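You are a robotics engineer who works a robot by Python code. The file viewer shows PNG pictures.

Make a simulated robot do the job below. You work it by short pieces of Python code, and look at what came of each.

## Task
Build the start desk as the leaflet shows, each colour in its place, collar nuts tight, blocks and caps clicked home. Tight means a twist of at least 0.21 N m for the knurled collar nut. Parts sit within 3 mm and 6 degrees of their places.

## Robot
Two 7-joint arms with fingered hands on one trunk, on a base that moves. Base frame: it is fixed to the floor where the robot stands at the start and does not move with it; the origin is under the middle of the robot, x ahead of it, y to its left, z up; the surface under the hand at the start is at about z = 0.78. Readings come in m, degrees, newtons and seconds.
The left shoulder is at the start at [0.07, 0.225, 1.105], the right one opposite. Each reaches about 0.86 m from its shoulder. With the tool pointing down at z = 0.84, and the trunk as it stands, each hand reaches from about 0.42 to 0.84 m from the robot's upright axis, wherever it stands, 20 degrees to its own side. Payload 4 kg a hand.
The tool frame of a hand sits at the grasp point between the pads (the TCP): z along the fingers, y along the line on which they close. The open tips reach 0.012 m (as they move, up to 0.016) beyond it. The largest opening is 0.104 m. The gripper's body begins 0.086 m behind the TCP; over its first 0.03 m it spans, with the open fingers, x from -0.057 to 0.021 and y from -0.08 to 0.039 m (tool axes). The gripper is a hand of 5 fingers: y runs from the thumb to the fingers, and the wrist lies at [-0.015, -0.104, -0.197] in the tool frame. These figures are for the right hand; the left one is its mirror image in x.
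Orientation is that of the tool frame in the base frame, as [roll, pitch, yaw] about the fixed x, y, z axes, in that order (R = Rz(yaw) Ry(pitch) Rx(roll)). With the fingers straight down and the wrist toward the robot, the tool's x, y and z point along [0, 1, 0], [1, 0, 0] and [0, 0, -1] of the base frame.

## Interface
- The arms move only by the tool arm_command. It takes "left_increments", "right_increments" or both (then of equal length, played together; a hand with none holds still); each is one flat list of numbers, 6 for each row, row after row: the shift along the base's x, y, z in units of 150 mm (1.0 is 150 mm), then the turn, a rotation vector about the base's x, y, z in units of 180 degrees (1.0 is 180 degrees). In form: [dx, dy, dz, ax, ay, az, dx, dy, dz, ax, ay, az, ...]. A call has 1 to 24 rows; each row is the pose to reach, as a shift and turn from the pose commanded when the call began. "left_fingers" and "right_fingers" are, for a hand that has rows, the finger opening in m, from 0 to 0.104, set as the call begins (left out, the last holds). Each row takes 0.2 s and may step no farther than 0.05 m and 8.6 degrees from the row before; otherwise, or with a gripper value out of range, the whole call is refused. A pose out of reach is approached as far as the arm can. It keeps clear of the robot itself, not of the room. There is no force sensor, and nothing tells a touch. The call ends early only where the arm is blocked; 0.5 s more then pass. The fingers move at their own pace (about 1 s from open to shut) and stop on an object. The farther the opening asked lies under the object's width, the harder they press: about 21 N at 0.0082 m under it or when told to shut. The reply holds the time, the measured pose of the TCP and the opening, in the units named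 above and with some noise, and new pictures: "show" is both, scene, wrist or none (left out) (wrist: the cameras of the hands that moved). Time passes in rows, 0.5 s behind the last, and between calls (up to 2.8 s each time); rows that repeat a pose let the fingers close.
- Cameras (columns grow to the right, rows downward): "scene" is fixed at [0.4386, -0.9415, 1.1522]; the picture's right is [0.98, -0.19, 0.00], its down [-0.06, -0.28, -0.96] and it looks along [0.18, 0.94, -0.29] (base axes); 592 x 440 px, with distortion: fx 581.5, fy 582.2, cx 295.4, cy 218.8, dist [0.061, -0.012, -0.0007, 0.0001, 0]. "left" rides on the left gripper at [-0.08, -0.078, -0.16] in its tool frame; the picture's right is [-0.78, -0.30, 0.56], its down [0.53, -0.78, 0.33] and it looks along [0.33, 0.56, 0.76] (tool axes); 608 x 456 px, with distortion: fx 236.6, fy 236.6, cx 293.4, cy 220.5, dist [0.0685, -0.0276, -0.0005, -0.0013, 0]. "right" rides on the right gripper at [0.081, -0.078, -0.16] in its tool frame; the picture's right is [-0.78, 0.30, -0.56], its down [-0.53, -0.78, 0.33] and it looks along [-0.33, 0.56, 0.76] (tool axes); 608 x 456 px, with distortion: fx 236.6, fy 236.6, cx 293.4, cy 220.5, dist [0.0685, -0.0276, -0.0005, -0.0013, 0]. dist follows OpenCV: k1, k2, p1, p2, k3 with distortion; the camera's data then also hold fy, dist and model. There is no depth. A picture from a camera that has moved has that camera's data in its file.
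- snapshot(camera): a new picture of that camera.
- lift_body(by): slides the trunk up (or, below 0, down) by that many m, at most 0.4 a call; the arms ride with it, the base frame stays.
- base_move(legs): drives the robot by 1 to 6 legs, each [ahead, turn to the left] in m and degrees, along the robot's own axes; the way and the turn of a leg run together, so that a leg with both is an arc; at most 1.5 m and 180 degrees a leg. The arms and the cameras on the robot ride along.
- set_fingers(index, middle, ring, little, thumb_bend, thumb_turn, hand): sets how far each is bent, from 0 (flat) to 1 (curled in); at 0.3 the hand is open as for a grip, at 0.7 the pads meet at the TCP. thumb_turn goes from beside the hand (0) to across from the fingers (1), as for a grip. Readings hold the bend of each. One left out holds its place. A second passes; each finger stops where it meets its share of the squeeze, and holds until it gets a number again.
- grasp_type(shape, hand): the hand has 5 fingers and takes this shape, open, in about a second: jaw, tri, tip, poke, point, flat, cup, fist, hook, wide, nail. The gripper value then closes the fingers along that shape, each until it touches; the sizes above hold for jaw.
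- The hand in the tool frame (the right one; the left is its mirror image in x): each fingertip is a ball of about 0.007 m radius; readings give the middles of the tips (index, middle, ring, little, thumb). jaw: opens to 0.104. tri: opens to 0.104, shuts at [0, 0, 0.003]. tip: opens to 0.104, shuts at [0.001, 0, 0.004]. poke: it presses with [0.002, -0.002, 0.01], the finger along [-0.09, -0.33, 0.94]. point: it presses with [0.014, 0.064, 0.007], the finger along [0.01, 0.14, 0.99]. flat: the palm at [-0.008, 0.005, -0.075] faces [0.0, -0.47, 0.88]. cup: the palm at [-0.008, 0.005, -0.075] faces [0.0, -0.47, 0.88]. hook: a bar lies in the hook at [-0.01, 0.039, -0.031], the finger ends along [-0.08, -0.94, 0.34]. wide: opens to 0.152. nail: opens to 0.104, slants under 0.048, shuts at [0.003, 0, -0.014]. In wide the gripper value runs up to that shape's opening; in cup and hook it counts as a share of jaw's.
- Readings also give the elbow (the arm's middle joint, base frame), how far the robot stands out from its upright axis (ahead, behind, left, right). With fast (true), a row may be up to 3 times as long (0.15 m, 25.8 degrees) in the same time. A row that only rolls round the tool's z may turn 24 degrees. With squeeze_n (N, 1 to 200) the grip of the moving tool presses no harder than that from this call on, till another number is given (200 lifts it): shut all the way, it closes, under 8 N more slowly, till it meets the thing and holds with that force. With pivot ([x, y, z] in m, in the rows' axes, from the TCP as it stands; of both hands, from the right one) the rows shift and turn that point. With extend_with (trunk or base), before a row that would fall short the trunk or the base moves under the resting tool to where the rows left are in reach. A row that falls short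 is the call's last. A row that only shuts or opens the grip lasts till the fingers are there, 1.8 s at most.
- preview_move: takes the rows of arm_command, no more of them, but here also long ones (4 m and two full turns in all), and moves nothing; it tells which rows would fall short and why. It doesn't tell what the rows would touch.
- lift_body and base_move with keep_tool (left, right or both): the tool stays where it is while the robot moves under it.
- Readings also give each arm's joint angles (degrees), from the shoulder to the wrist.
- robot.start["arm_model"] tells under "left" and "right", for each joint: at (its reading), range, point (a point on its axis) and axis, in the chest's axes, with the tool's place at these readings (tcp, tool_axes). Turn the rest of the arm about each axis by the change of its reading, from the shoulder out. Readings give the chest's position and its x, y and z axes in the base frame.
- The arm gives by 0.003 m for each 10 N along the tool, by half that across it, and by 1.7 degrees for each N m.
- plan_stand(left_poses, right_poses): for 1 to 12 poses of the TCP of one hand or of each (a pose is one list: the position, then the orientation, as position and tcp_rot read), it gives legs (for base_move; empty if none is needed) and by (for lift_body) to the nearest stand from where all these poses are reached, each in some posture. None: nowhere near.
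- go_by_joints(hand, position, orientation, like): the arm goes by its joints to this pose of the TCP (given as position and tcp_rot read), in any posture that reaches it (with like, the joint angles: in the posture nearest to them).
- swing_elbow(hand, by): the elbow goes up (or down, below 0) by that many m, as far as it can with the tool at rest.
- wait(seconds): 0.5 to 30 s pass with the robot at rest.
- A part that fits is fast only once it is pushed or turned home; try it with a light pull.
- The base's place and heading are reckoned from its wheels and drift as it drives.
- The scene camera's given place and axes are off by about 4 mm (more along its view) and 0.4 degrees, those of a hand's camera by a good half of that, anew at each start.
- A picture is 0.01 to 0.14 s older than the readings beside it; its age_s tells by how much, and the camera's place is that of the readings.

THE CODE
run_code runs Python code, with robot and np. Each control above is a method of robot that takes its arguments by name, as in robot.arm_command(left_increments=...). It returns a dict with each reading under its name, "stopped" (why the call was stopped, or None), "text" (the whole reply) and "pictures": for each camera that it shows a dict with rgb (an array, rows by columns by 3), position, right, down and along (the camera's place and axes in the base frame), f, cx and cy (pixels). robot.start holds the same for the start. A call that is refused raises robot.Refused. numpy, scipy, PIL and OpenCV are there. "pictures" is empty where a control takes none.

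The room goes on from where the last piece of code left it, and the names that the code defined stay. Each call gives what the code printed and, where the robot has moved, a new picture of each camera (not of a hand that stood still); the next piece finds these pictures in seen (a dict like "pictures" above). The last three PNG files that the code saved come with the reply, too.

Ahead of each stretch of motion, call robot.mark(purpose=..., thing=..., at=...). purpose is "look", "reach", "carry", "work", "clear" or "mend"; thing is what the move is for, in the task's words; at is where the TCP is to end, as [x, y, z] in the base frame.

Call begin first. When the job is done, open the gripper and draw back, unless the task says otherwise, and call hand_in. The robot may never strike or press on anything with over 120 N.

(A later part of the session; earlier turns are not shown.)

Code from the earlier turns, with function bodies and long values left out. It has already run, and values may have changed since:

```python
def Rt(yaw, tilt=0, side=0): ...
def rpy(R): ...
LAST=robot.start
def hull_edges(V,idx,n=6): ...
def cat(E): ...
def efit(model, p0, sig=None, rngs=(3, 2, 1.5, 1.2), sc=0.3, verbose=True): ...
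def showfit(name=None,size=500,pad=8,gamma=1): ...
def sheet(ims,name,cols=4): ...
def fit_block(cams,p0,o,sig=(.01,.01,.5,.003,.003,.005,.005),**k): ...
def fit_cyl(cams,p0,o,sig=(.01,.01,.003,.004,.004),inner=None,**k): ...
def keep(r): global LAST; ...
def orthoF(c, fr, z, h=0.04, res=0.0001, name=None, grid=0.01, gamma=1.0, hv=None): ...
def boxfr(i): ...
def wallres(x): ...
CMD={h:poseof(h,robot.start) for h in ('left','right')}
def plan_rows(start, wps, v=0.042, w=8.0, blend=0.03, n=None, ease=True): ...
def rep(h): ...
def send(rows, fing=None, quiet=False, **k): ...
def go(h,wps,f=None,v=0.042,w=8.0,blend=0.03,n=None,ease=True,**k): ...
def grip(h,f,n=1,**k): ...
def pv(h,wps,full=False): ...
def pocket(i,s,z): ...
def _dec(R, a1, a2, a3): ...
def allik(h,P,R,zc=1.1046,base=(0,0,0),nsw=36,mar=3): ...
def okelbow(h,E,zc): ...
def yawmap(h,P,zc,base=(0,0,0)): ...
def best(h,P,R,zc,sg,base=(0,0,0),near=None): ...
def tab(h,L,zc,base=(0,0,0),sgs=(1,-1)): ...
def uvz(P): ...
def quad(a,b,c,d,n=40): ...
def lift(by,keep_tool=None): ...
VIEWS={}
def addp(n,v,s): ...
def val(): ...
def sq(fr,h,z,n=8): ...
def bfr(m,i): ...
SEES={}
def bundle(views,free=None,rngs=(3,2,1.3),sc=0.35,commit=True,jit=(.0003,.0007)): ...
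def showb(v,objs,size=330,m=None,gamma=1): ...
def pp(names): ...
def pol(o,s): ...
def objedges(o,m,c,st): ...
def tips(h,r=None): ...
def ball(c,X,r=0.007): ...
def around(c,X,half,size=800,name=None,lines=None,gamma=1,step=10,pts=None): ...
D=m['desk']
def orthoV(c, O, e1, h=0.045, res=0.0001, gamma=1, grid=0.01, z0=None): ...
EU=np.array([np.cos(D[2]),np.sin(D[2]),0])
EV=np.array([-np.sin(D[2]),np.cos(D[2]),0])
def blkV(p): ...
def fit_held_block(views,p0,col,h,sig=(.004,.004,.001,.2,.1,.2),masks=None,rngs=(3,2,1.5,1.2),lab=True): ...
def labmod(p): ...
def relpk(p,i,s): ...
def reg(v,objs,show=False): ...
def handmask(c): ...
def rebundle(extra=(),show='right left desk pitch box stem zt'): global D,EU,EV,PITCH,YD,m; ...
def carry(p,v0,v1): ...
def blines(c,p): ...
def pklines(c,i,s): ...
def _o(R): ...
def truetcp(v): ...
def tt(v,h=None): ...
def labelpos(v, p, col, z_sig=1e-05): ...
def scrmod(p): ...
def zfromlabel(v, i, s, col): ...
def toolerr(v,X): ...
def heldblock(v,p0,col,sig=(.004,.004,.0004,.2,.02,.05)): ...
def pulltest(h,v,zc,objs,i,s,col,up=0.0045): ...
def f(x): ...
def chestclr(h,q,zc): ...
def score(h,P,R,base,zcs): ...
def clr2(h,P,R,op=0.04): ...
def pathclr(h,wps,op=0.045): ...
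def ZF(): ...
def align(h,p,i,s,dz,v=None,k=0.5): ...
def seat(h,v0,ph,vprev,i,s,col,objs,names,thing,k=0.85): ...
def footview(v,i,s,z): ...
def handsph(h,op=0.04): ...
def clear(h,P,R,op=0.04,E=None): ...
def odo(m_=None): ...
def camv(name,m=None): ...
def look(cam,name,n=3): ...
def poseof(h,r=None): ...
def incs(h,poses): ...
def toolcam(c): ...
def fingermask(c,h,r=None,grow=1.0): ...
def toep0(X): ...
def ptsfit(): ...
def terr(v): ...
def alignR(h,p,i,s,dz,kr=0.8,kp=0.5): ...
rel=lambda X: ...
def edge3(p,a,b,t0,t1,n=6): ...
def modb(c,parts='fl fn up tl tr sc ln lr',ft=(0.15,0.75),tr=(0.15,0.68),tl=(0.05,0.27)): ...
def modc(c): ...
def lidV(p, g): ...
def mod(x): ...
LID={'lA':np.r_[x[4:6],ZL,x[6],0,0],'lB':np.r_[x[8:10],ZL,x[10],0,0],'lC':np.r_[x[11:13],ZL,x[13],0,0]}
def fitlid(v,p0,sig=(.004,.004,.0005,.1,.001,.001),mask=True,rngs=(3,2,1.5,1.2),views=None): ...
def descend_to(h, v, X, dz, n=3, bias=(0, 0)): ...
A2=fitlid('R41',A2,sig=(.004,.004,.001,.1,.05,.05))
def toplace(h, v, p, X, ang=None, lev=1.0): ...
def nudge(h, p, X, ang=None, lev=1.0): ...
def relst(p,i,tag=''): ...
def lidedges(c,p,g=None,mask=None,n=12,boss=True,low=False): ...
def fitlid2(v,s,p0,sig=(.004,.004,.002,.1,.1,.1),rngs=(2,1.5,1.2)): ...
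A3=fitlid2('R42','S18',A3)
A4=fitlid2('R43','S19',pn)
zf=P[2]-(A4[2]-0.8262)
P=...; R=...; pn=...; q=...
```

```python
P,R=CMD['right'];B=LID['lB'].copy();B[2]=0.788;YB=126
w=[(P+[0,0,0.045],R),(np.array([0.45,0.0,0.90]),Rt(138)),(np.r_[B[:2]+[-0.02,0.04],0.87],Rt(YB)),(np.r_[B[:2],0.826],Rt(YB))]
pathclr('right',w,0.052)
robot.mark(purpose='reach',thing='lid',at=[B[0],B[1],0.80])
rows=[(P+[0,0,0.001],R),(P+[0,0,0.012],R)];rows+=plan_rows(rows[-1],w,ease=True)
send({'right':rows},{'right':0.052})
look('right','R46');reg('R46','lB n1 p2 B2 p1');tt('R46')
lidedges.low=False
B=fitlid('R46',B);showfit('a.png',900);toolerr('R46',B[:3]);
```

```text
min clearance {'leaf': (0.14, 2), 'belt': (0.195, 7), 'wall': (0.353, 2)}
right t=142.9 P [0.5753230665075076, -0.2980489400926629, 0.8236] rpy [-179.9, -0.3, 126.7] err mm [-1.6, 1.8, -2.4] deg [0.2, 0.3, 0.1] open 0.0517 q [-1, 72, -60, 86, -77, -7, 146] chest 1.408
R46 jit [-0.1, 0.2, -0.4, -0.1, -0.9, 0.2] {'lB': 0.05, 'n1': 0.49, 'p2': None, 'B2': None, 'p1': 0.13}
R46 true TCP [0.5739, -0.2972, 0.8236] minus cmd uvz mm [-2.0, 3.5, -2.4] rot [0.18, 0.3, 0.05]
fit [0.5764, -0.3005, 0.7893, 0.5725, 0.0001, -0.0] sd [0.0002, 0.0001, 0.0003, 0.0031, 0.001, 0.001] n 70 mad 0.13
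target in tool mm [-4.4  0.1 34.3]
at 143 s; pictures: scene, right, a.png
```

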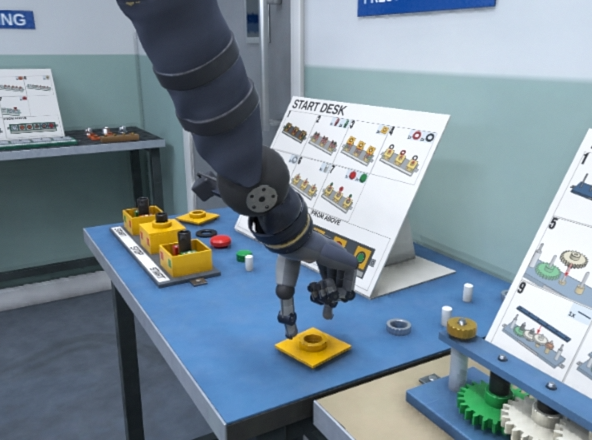

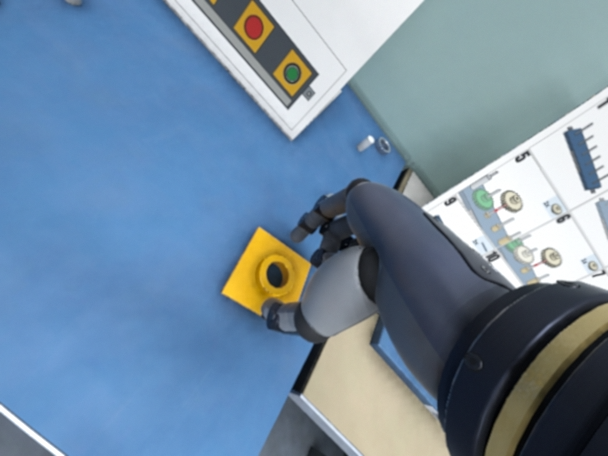

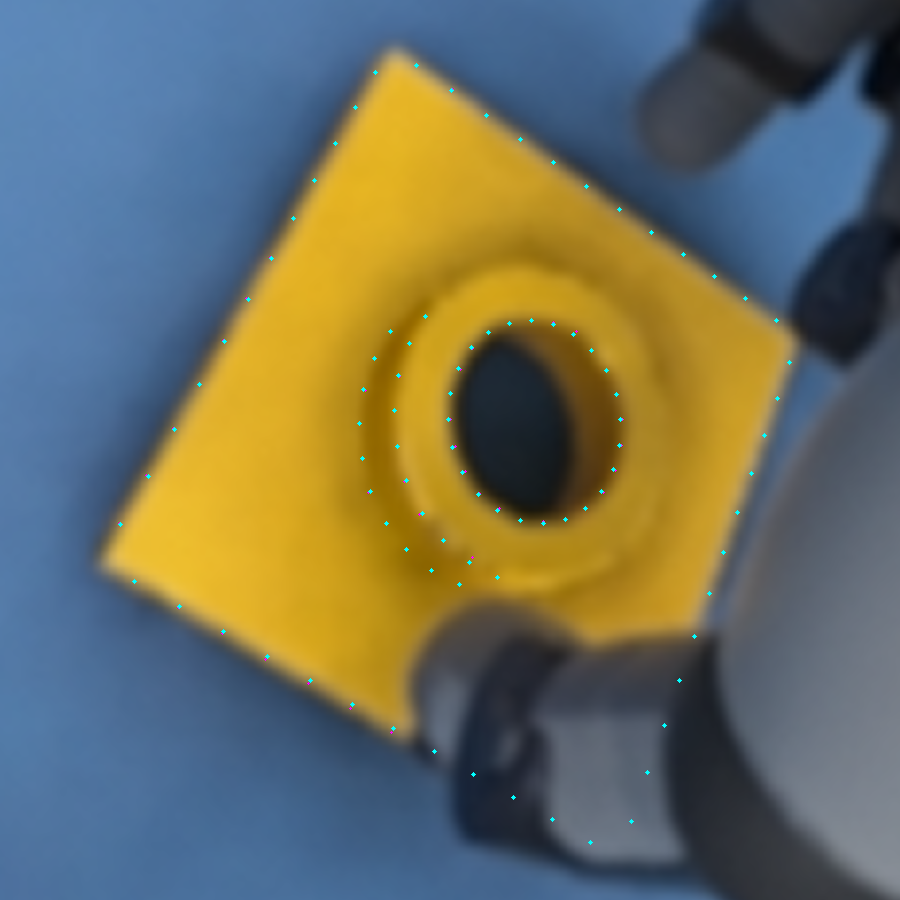

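```python
e=terr('R46');R1=CMD['right'][1]
P1=np.r_[B[:2]-0.8*e[:2],0.8004]
robot.mark(purpose='reach',thing='lid',at=P1.tolist())
send({'right':[(P1+[0,0,d],R1) for d in (0.014,0.004,0)]})
look('right','R47');reg('R47','lB n1 p1');tt('R47')
B2=fitlid('R47',B);e,_=toolerr('R47',B2[:3]);showfit('a.png',900)
if abs(e[0])<0.0018 and e[2]<0.0128:
    grip('right',0.0,squeeze_n=8);print(LAST['right_fingertips'])
    look('right','R48');reg('R48','n1 p1 lB');tt('R48');B2=fitlid('R48',B2,sig=(.004,.004,.0005,.1,.02,.02));e,_=toolerr('R48',B2[:3]);showfit('a.png',900)
```

```text
right t=143.8 P [0.5782971057793305, -0.30048103598091563, 0.8009] rpy [179.8, -0.2, 126.6] err mm [-0.6, 2.2, 0.5] deg [0.3, -0.0, -0.0] open 0.0517 q [1, 68, -62, 80, -98, -7, 166] chest 1.408
R47 jit [-0.5, 0.7, -0.1, -1.6, -1.1, 0.0] {'lB': 0.33, 'n1': 0.1, 'p1': None}
R47 true TCP [0.579, -0.3, 0.8] minus cmd uvz mm [1.0, 2.5, -0.4] rot [0.24, 0.06, -0.05]
fit [0.5771, -0.3007, 0.7894, 0.5722, 0.0004, -0.0001] sd [0.0002, 0.0001, 0.0003, 0.0031, 0.001, 0.001] n 63 mad 0.14
target in tool mm [ 0.5 -1.9 10.5]
right t=144.5 P [0.5784917218283321, -0.3009831560795683, 0.8002] rpy [179.7, -0.2, 126.5] err mm [-0.4, 1.7, -0.2] deg [0.3, -0.1, -0.1] open 0.0489 q [1, 68, -62, 80, -98, -8, 166] chest 1.408
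[[-0.0005, 0.0304, 0.0037], [-0.0089, -0.0044, -0.0473], [-0.0249, -0.007, -0.0548], [-0.036, -0.0093, -0.062], [0.0005, -0.0357, 0.0026]]
R48 jit [-0.2, 0.1, -0.0, -0.3, -0.5, -0.1] {'n1': 0.02, 'p1': None, 'lB': 0.08}
R48 true TCP [0.5794, -0.2998, 0.7999] minus cmd uvz mm [1.4, 2.5, -0.5] rot [0.38, -0.15, -0.1]
fit [0.5767, -0.3008, 0.7897, 0.5683, 0.0084, -0.0162] sd [0.0002, 0.0001, 0.0003, 0.0035, 0.0051, 0.008] n 62 mad 0.12
target in tool mm [ 0.7 -2.8 10.2]
at 144 s; pictures: scene, right, a.png
```

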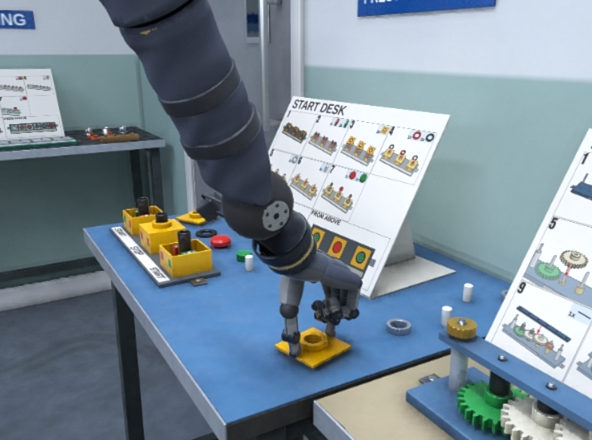

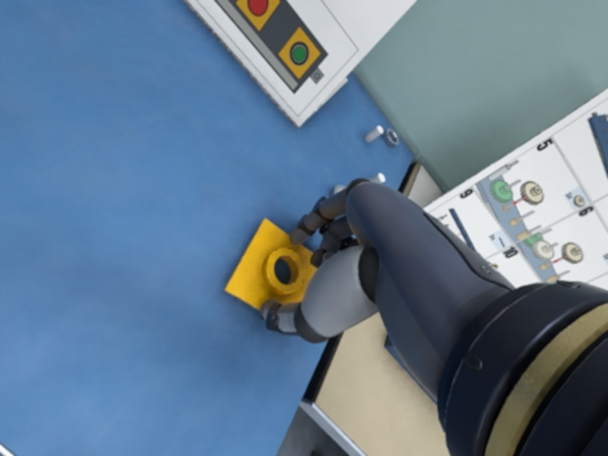

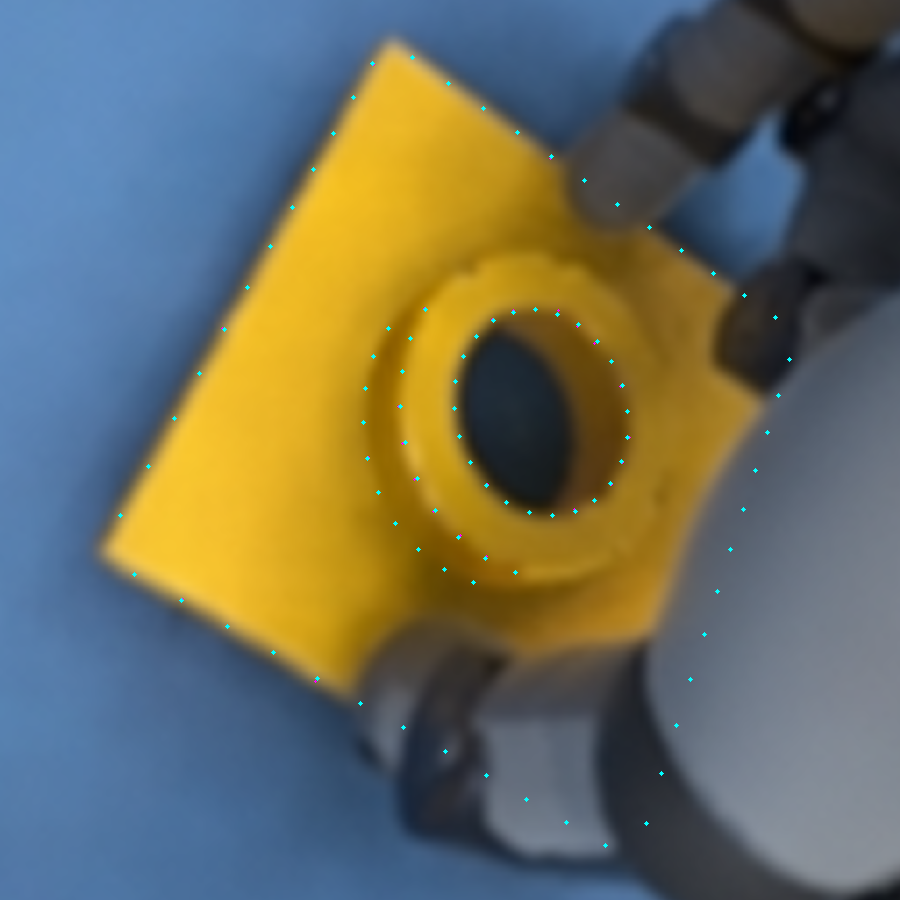

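```python
P,R=CMD['right'];Pt,Rtr=truetcp('R48')
P1=P+[0,0,0.0016]+Rtr@[0.0005,-0.0012,0]
robot.mark(purpose='mend',thing='lid',at=P1.tolist())
send({'right':[(P1,R)]*3},{'right':0.0},squeeze_n=8);print(LAST['right_fingertips'])
look('right','R49');reg('R49','n1 lB');tt('R49');B2=fitlid('R49',B2,sig=(.004,.004,.0005,.1,.02,.02));e,_=toolerr('R49',B2[:3]);showfit('a.png',900);
```

```text
right t=145.6 P [0.5790959851164973, -0.30058962605711037, 0.8009] rpy [179.9, -0.2, 126.6] err mm [1.5, 2.4, -1.1] deg [0.2, 0.0, -0.0] open 0.0458 q [1, 68, -62, 80, -98, -7, 166] chest 1.407
[[-0.0005, 0.0304, 0.0037], [-0.009, -0.0035, -0.0531], [-0.0253, -0.0076, -0.0615], [-0.0356, -0.0083, -0.0666], [-0.0004, -0.0343, 0.0032]]
R49 jit [-0.2, 0.1, 0.1, -0.3, -0.7, 0.0] {'n1': 0.24, 'lB': 0.04}
R49 true TCP [0.579, -0.3006, 0.8015] minus cmd uvz mm [2.1, 1.8, -0.5] rot [0.25, 0.09, 0.03]
fit [0.5766, -0.3013, 0.7902, 0.5706, 0.0072, -0.0139] sd [0.0002, 0.0001, 0.0003, 0.0035, 0.0053, 0.0083] n 63 mad 0.13
target in tool mm [ 0.8 -2.4 11.3]
at 146 s; pictures: scene, a.png
```

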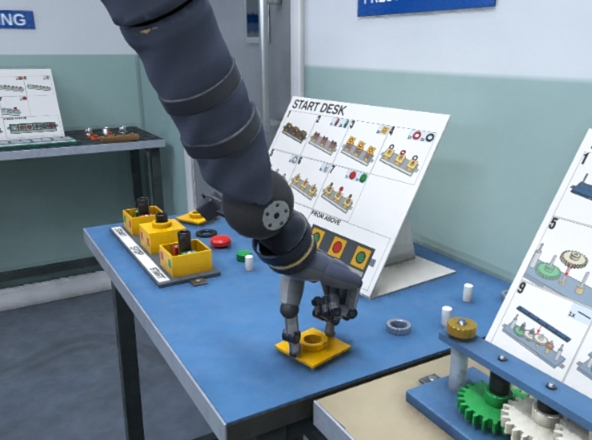

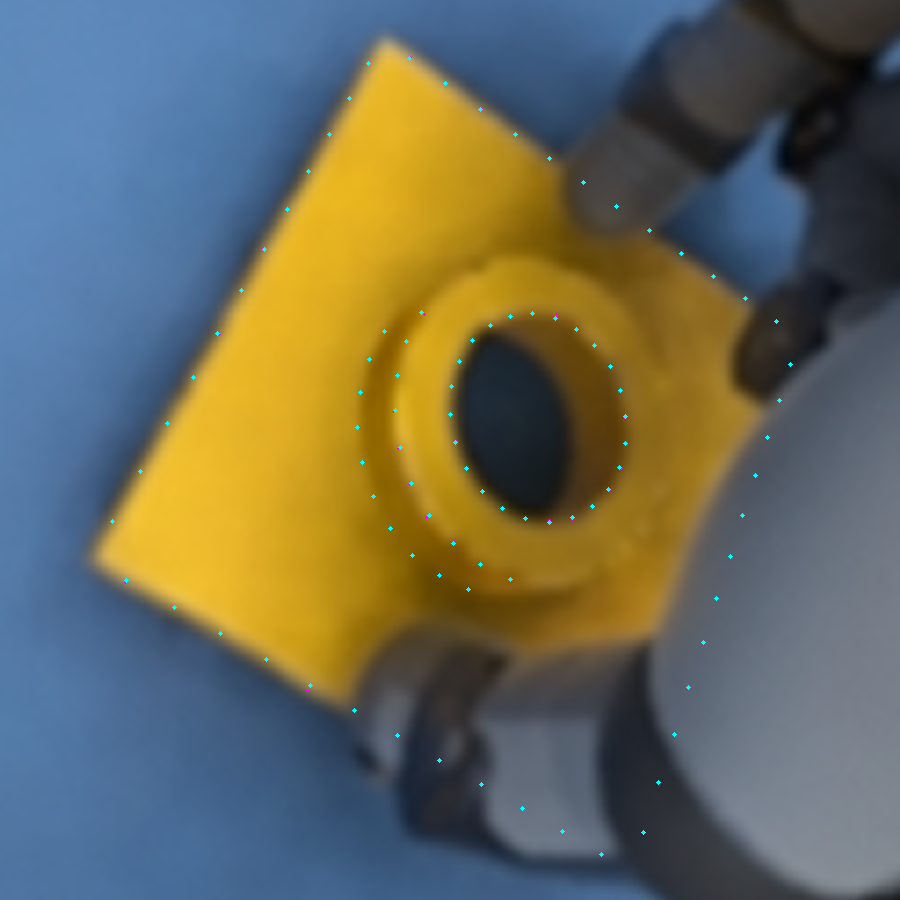

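```python
P,R=CMD['right'];Pt,Rtr=truetcp('R49')
P1=P+[0,0,0.0022]+Rtr@[0.0005,-0.001,0]
robot.mark(purpose='mend',thing='lid',at=P1.tolist())
send({'right':[(P,R),(P1,R)]},{'right':0.054})
grip('right',0.0,squeeze_n=8);print(LAST['right_fingertips'])
look('right','R50');reg('R50','n1 lB');tt('R50');B2=fitlid('R50',B2,sig=(.004,.004,.001,.1,.02,.02));e,_=toolerr('R50',B2[:3]);showfit('a.png',900);
```

```text
right t=147.1 P [0.5752919065552101, -0.30094877268392967, 0.8014] rpy [-179.9, -0.2, 126.7] err mm [-1.2, 2.2, -2.8] deg [0.1, 0.2, 0.1] open 0.0573 q [0, 69, -61, 80, -96, -7, 164] chest 1.407
right t=148.2 P [0.5751671992623097, -0.30324756543037235, 0.8028] rpy [-179.8, -0.2, 126.7] err mm [-1.3, -0.1, -1.4] deg [0.0, 0.3, 0.1] open 0.0407 q [0, 69, -61, 81, -96, -7, 164] chest 1.407
[[-0.0001, 0.0296, 0.0046], [-0.0088, -0.0034, -0.0462], [-0.0242, -0.007, -0.0552], [-0.0359, -0.0079, -0.062], [0.0003, -0.0266, 0.0029]]
R50 jit [0.0, 0.1, 0.0, -0.2, 0.1, 0.1] {'n1': 0.13, 'lB': None}
R50 true TCP [0.574, -0.3023, 0.8035] minus cmd uvz mm [-2.1, 1.6, -0.7] rot [0.16, 0.29, 0.01]
fit [0.5709, -0.3038, 0.7912, 0.5618, 0.0086, -0.0046] sd [0.0002, 0.0001, 0.0004, 0.0036, 0.0054, 0.0083] n 62 mad 0.14
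target in tool mm [ 0.6 -3.4 12.3]
at 148 s; pictures: scene, right, a.png
```

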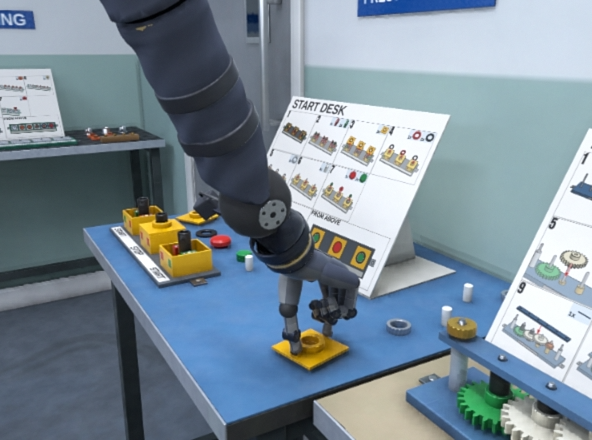

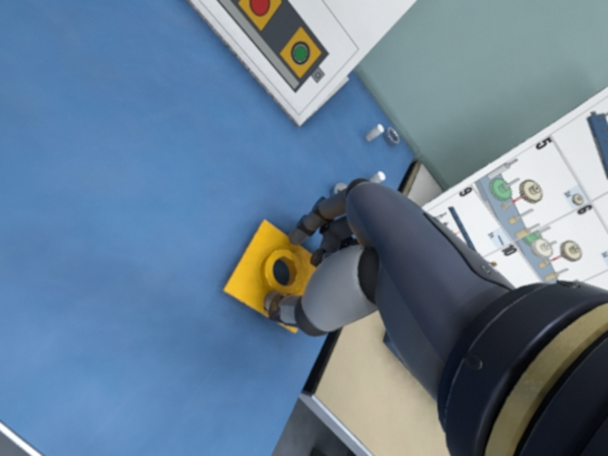

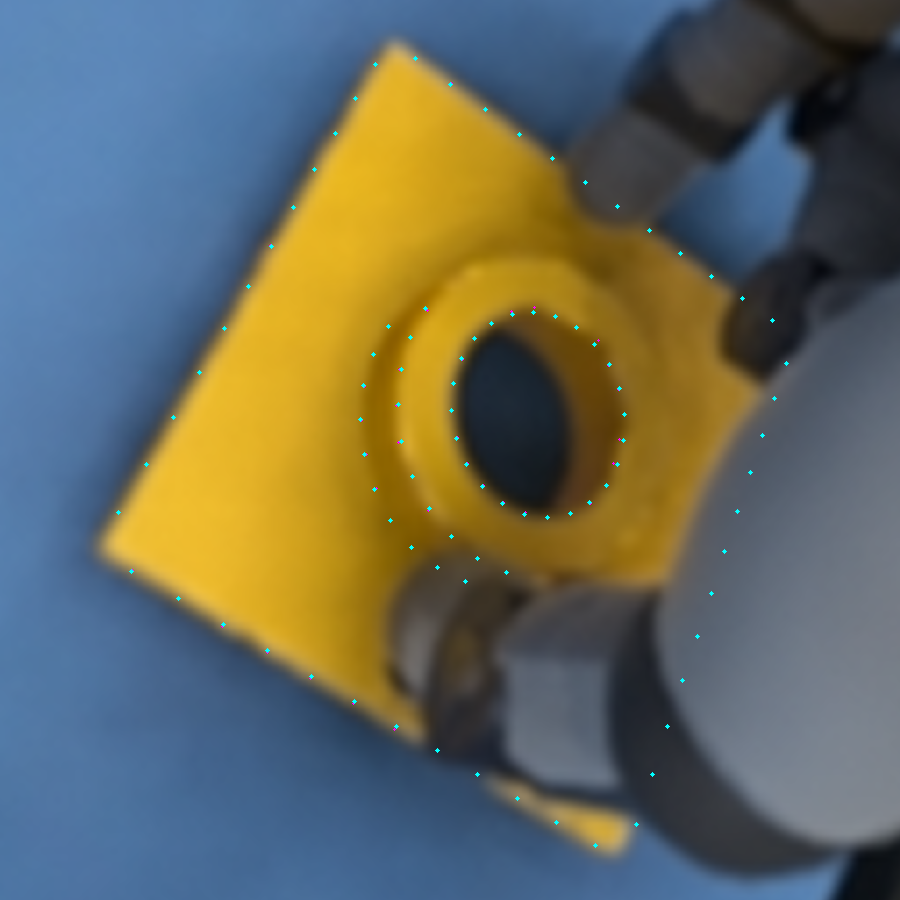

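```python
P,R=CMD['right'];Pt,Rtr=truetcp('R50')
P1=P+[0,0,0.003]+Rtr@[0.0005,-0.0025,0]
robot.mark(purpose='mend',thing='lid',at=P1.tolist())
send({'right':[(P,R),(P+[0,0,0.004],R),(P1,R)]},{'right':0.049})
look('right','R51');SEES['R51']=[];c=camv('R51');print(LAST['right_fingertips'])
B3=fitlid('R51',B2,sig=(.004,.004,.002,.1,.005,.005));e,_=toolerr('R51',B3[:3]);showfit('a.png',900);
```

```text
right t=149.7 P [0.5737447159769311, -0.3053324014677667, 0.8072] rpy [180.0, -0.1, 126.7] err mm [-0.4, -1.1, -0.0] deg [0.1, 0.1, 0.1] open 0.0485 q [-1, 70, -60, 82, -94, -7, 162] chest 1.407
[[-0.0007, 0.031, 0.0023], [-0.0088, -0.0034, -0.0462], [-0.0242, -0.007, -0.0552], [-0.0372, -0.0077, -0.0627], [0.0, -0.0321, 0.0036]]
fit [0.5716, -0.3033, 0.7919, 0.5633, 0.0087, -0.0049] sd [0.0004, 0.0001, 0.0008, 0.0041, 0.005, 0.0049] n 28 mad 0.17
target in tool mm [ 1.6 -2.5 15.8]
at 150 s; pictures: scene, right, a.png
```

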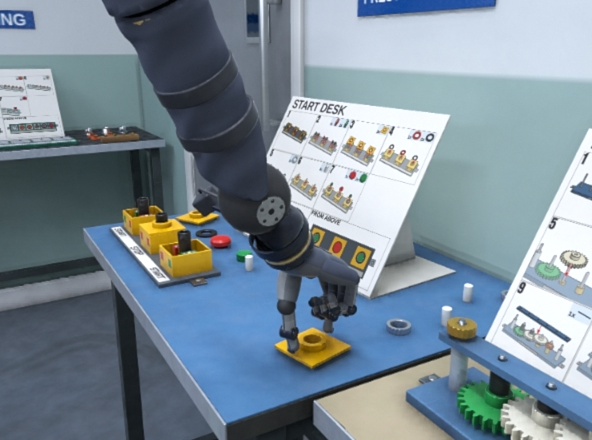

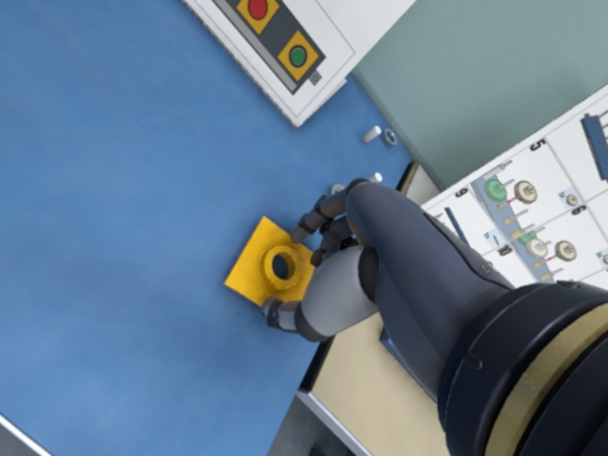

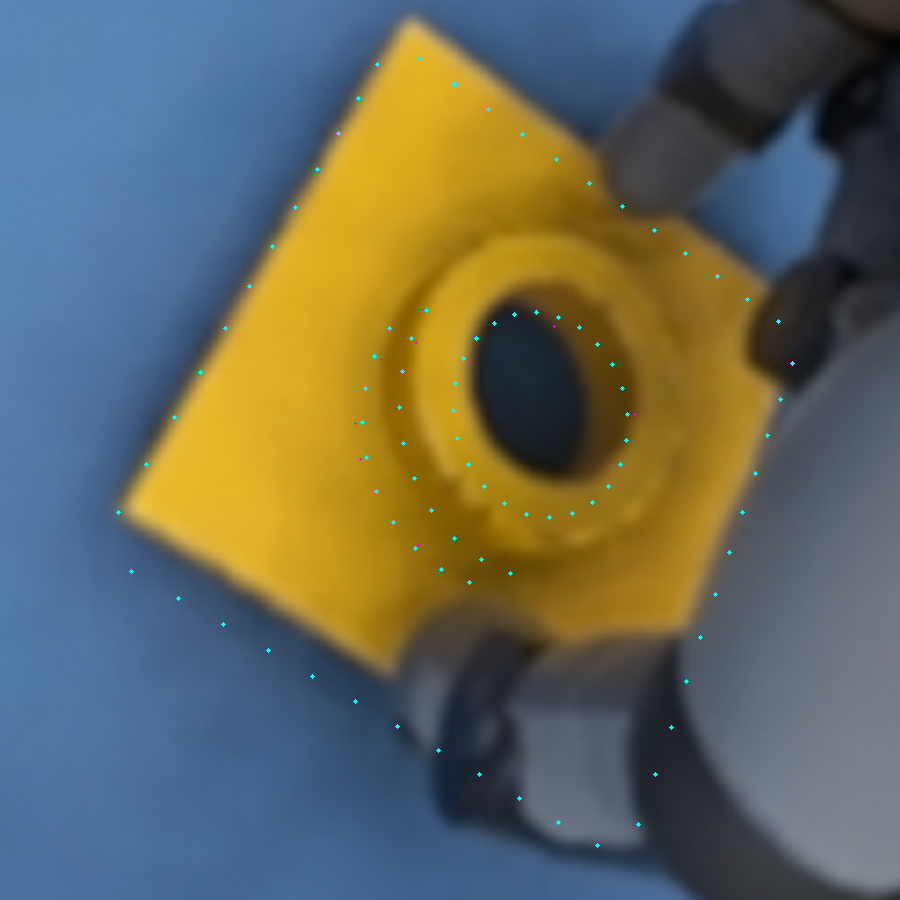

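```python
Pt,Rtr=truetcp('R51');p=B2.copy();p[:3]=Pt+Rtr@[0.0005,0.003,0.018];p[4:]=0
B3=fitlid('R51',p,sig=(.004,.004,.002,.1,.005,.005),rngs=(4,3,2,1.5,1.2));e,_=toolerr('R51',B3[:3]);
look('scene','S21');cs=camv('S21');im=showfit(None,900)
q=efit(lambda p:lidedges(cs,p,mask=fingermask(cs,'right',grow=1.4),boss=False),LID['lB'],(.005,.005,.0003,.1,.001,.001))
sheet([im,around(cs,q[:3],45,size=900)],'a.png',2)
```

```text
fit [0.5758, -0.301, 0.7906, 0.5631, 0.004, -0.0002] sd [0.0002, 0.0001, 0.0004, 0.0033, 0.0037, 0.0043] n 65 mad 0.12
target in tool mm [ 1.   2.2 17.2]
fit [0.5762, -0.3005, 0.789, 0.5602, -0.0, -0.0] sd [0.0002, 0.0005, 0.0003, 0.0054, 0.001, 0.001] n 32 mad 0.05
at 150 s; pictures: a.png
```

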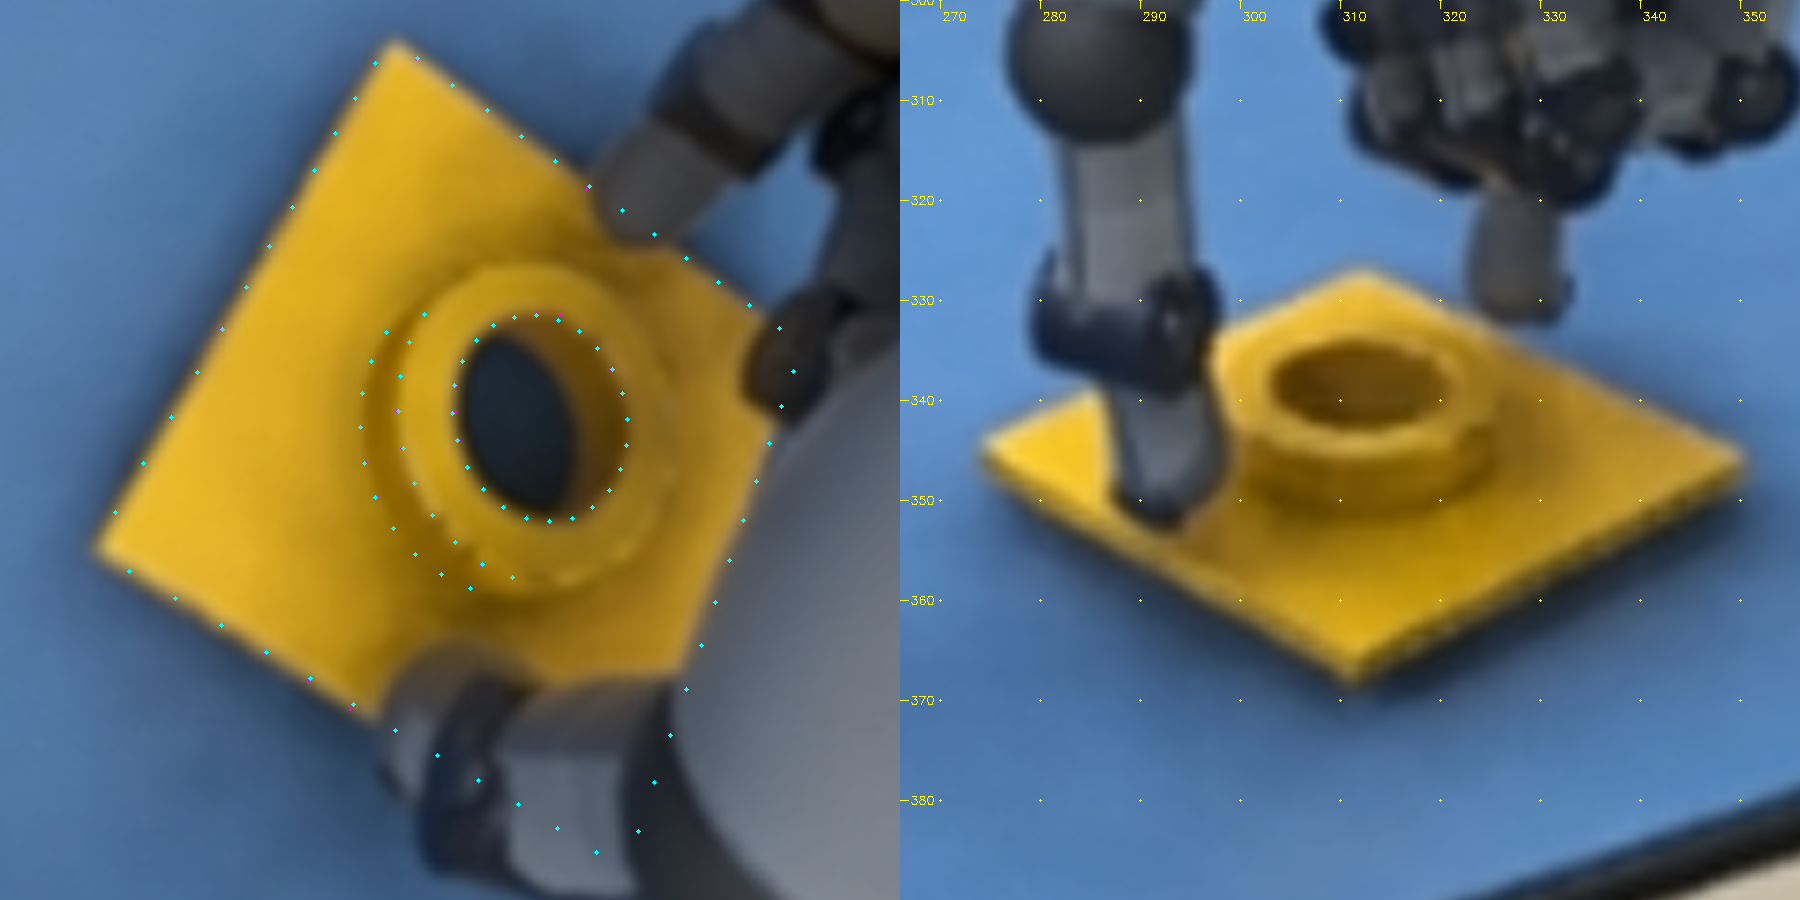

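```python
P,R=CMD['right'];Pt,Rtr=truetcp('R51')
P1=P+Rtr@[0.0008,0.0014,0]
robot.mark(purpose='mend',thing='lid',at=(P1-[0,0,0.0037]).tolist())
send({'right':[(P1,R),(P1-[0,0,0.0037],R)]},{'right':0.042})
grip('right',0.0,squeeze_n=8);print(LAST['right_fingertips'])
look('right','R52');SEES['R52']=[]
Pt,Rtr=truetcp('R52');p=B3.copy();p[:3]=Pt+Rtr@[0.0,0.0,0.0135];p[4:]=0
B4=fitlid('R52',p,sig=(.004,.004,.002,.1,.03,.03),rngs=(4,3,2,1.5,1.2));e,_=toolerr('R52',B4[:3]);showfit('a.png',900);
```

```text
right t=150.5 P [0.5743876605851899, -0.30133907926304654, 0.8031] rpy [-179.9, -0.2, 126.7] err mm [-0.5, 1.4, -0.4] deg [0.1, 0.2, 0.1] open 0.0412 q [-1, 69, -60, 81, -94, -7, 162] chest 1.407
right t=151.8 P [0.574687643267045, -0.3013423027063877, 0.8035] rpy [-179.9, -0.1, 126.7] err mm [-0.2, 1.4, -0.0] deg [0.0, 0.1, 0.1] open 0.0324 q [-1, 69, -60, 81, -94, -7, 162] chest 1.407
[[0.0002, 0.0212, 0.004], [-0.0088, -0.0024, -0.052], [-0.0251, -0.0069, -0.0601], [-0.0359, -0.0076, -0.0651], [-0.0001, -0.0233, 0.0031]]
fit [0.5735, -0.303, 0.7905, 0.5455, 0.0122, -0.0059] sd [0.0003, 0.0001, 0.0004, 0.0039, 0.0064, 0.0094] n 59 mad 0.15
target in tool mm [-0.9 -1.4 12.7]
at 152 s; pictures: scene, right, a.png
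```

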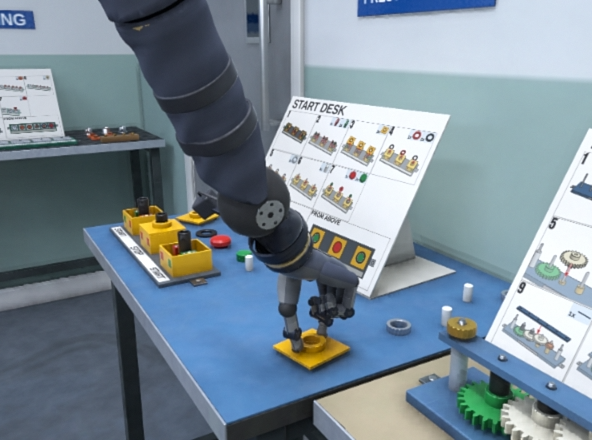

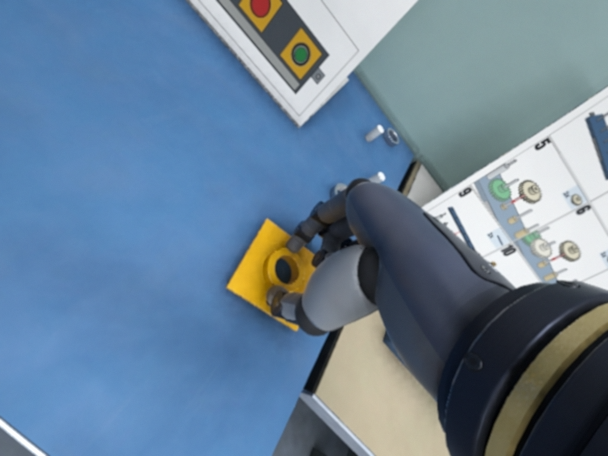

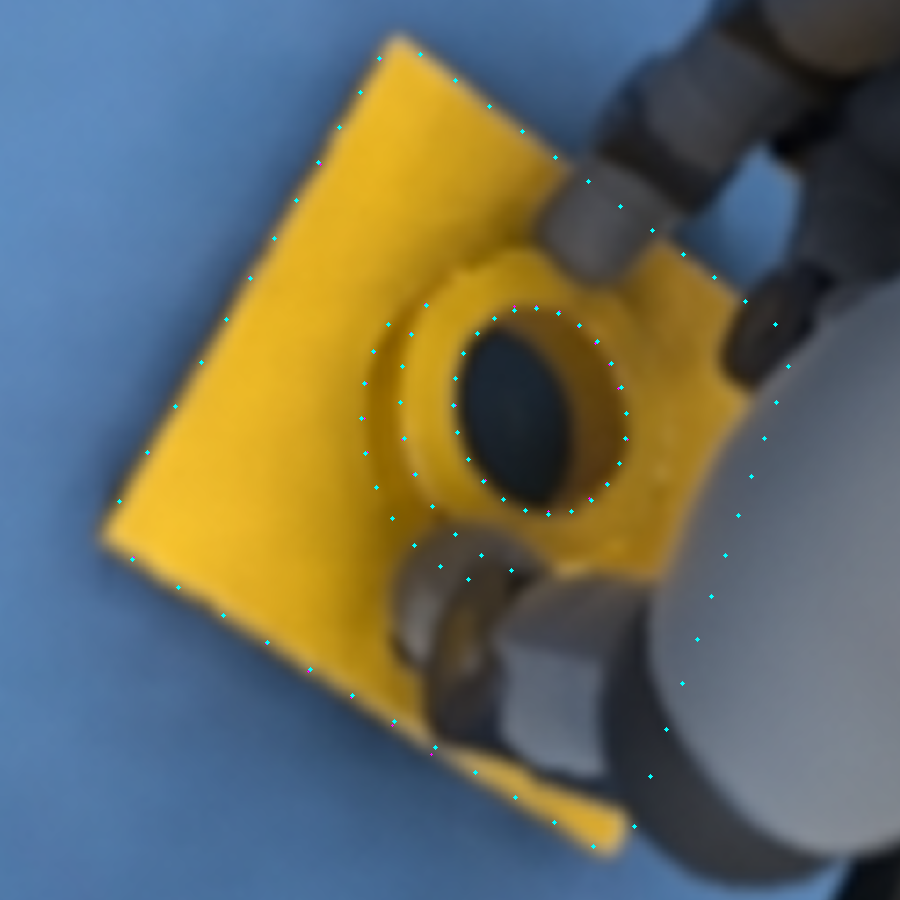

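```python
P,R=CMD['right'];B4[4:]=0
Ph,Rh=toplace('right','R52',B4,pocket(2,0,0.8615),D[2],0);Rh=Rt(rpy(Rh)[2]);Ph=Ph-0.0012*EU-0.001*EV
print(Ph,rpy(Rh))
robot.mark(purpose='carry',thing='lid',at=Ph.tolist())
rows=[(P+[0,0,0.006],R)]
rows+=plan_rows(rows[-1],[(P+[-0.008,0.015,0.06],R),(np.r_[Ph[:2]*0.6+P[:2]*0.4,0.897],Rt(118)),(Ph+[0.005,-0.012,0.018],Rh),(Ph,Rh)],v=0.038)
send({'right':rows})
OB2='B0 c1 c2 w1 p1 lC'
look('right','R53');reg('R53',OB2);tt('R53');look('scene','S22')
pn=carry(B4,'R52','R53');relst(pn,2,'pred');lidedges.low=True
B5=fitlid2('R53','S22',pn,rngs=(3,2,1.5,1.2));relst(B5,2,'fit');showfit('a.png',900);toolerr('R53',B5[:3]);
```

```text
[0.42386145 0.0036594  0.87415943] [180.           0.         113.50659272]
right t=154.9 P [0.42337695872449516, 0.005601220996695178, 0.8716] rpy [-179.8, 0.0, 114.0] err mm [-0.5, 1.9, -2.6] deg [-0.1, 0.2, -0.1] open 0.0001 q [13, 41, -82, 116, -19, -74, 88] chest 1.409
R53 jit [0.2, 0.4, 0.4, 0.4, 0.9, -1.8] {'B0': 0.11, 'c1': 0.11, 'c2': 0.11, 'w1': 0.12, 'p1': None, 'lC': 0.09}
R53 true TCP [0.4229, 0.0053, 0.8739] minus cmd uvz mm [-0.4, 1.9, -0.3] rot [-0.13, 0.12, -0.1]
pred u -1.6 v 0.8 z 0.8612 yaw -0.1 pitch -0.0 roll -0.3
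fit [0.4204, 0.0036, 0.8618, 0.2656, 0.0103, 0.0027] sd [0.0002, 0.0003, 0.0002, 0.013, 0.0087, 0.0073] n 17 mad 0.15
fit u -3.2 v 1.0 z 0.8618 yaw -3.5 pitch 0.6 roll 0.2
target in tool mm [-0.6 -2.9 12.1]
at 155 s; pictures: scene, right, a.png
```

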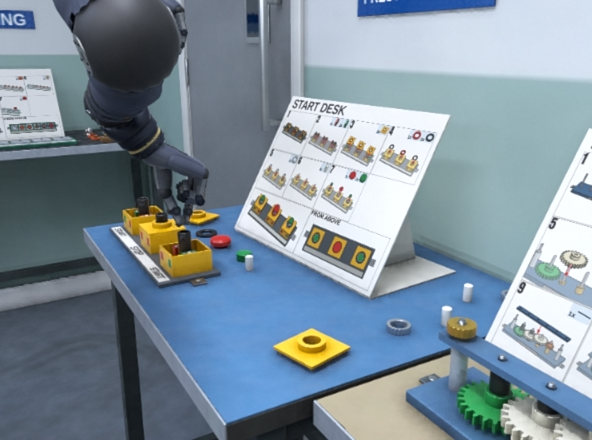

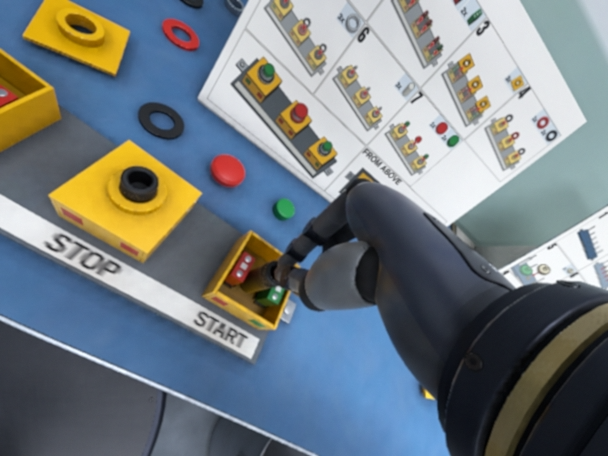

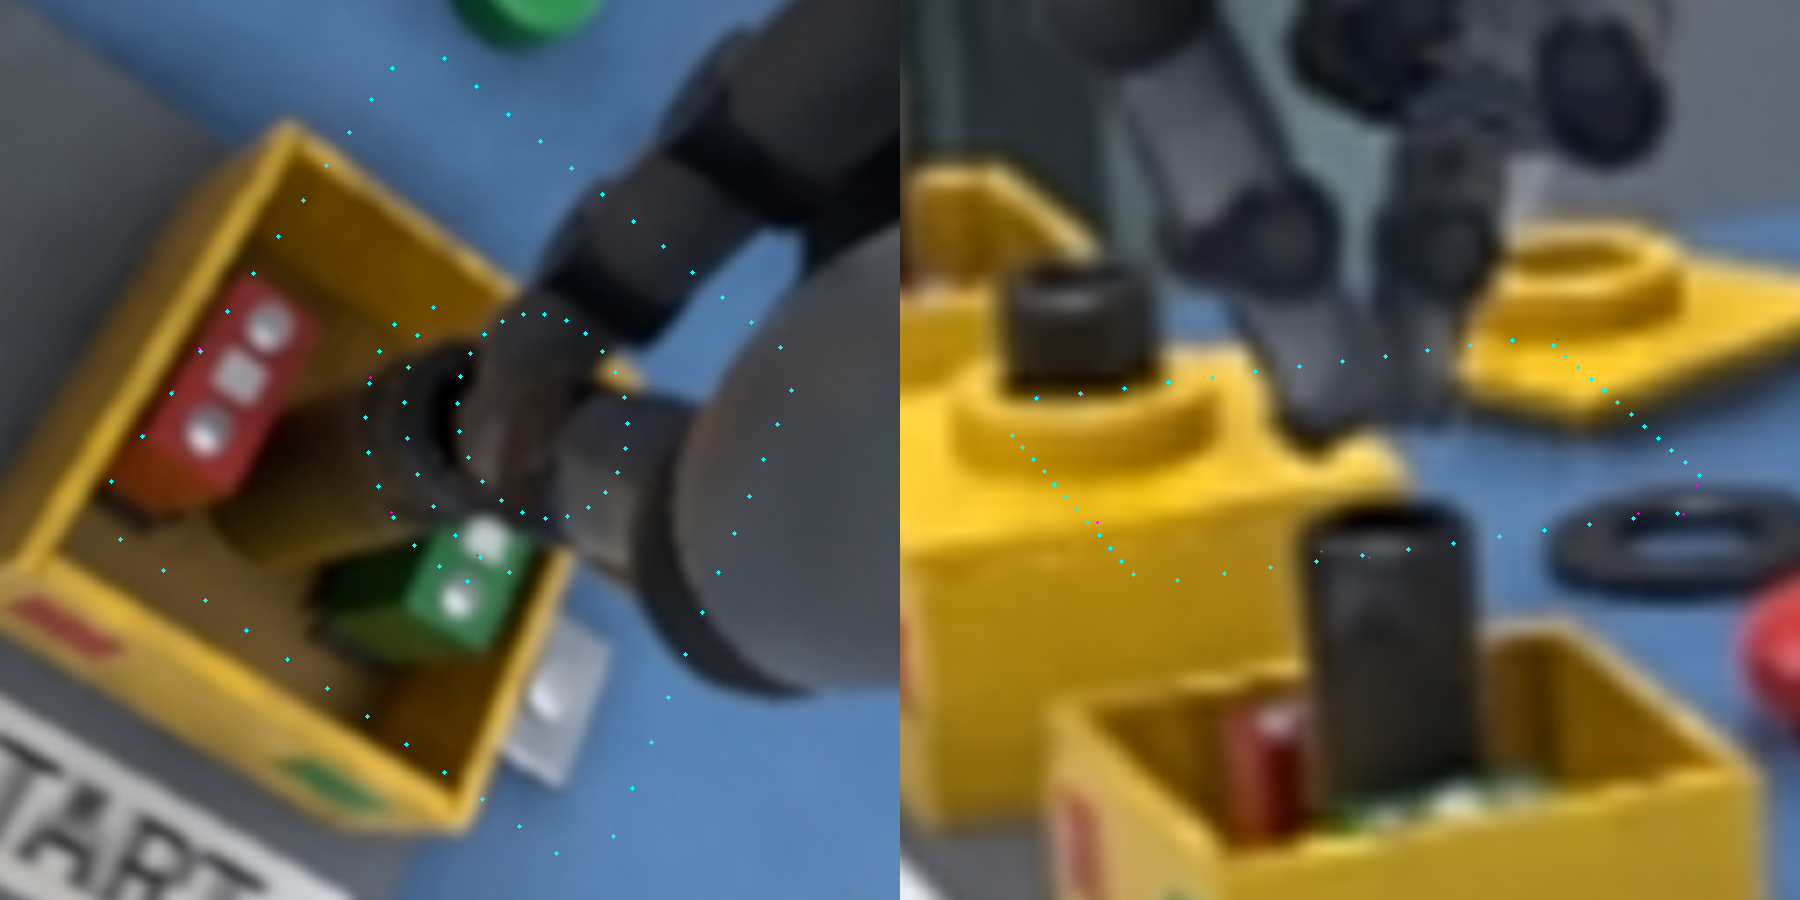

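```python
cs=camv('S21');r=VIEWS['R51']['read'];T=np.array(r['right_fingertips'])
q=efit(lambda p:lidedges(camv('S22'),p,boss=True),LID['lB'],(.005,.005,.0003,.1,.001,.001),rngs=(4,3,2,1.5));LB=q.copy()
# hand pose in S21 from the lid seen by both cameras
Pt,Rtr=truetcp('R51');Pt=Pt+(np.array([0.5762,-0.3005,0.789])-B3[:3])-[0,0,-0.0008]
print(Pt)
ims=[]
for t,rad in ((T[4],0.0075),(T[0],0.006)):
    X=Pt+Rtr@t
    ims.append(orthoV(cs,X,Rtr[:,1],h=0.0225,res=0.00005,grid=0.005,gamma=0.7))
cs2=camv('S22');Pt2,R2=truetcp('R53');T2=np.array(VIEWS['R53']['read']['right_fingertips']);print(T2)
ims.append(orthoV(cs2,Pt2,R2[:,1],h=0.0225,res=0.00005,grid=0.005,gamma=0.7))
ims.append(around(camv('R51'),Pt+Rtr@T[4],20,size=900,gamma=0.6))
sheet(ims,'a.png',2)
```

```text
fit [0.5749, -0.3023, 0.7889, 0.5727, -0.0002, -0.0004] sd [0.0001, 0.0005, 0.0003, 0.0058, 0.0009, 0.001] n 88 mad 0.11
[ 0.57503573 -0.30265455  0.8069629 ]
[[ 0.0022  0.0038  0.0038]
 [-0.0081 -0.0027 -0.0578]
 [-0.0245 -0.0054 -0.0639]
 [-0.0362 -0.0065 -0.0702]
 [-0.0002 -0.0055  0.0023]]
at 155 s; pictures: a.png
```

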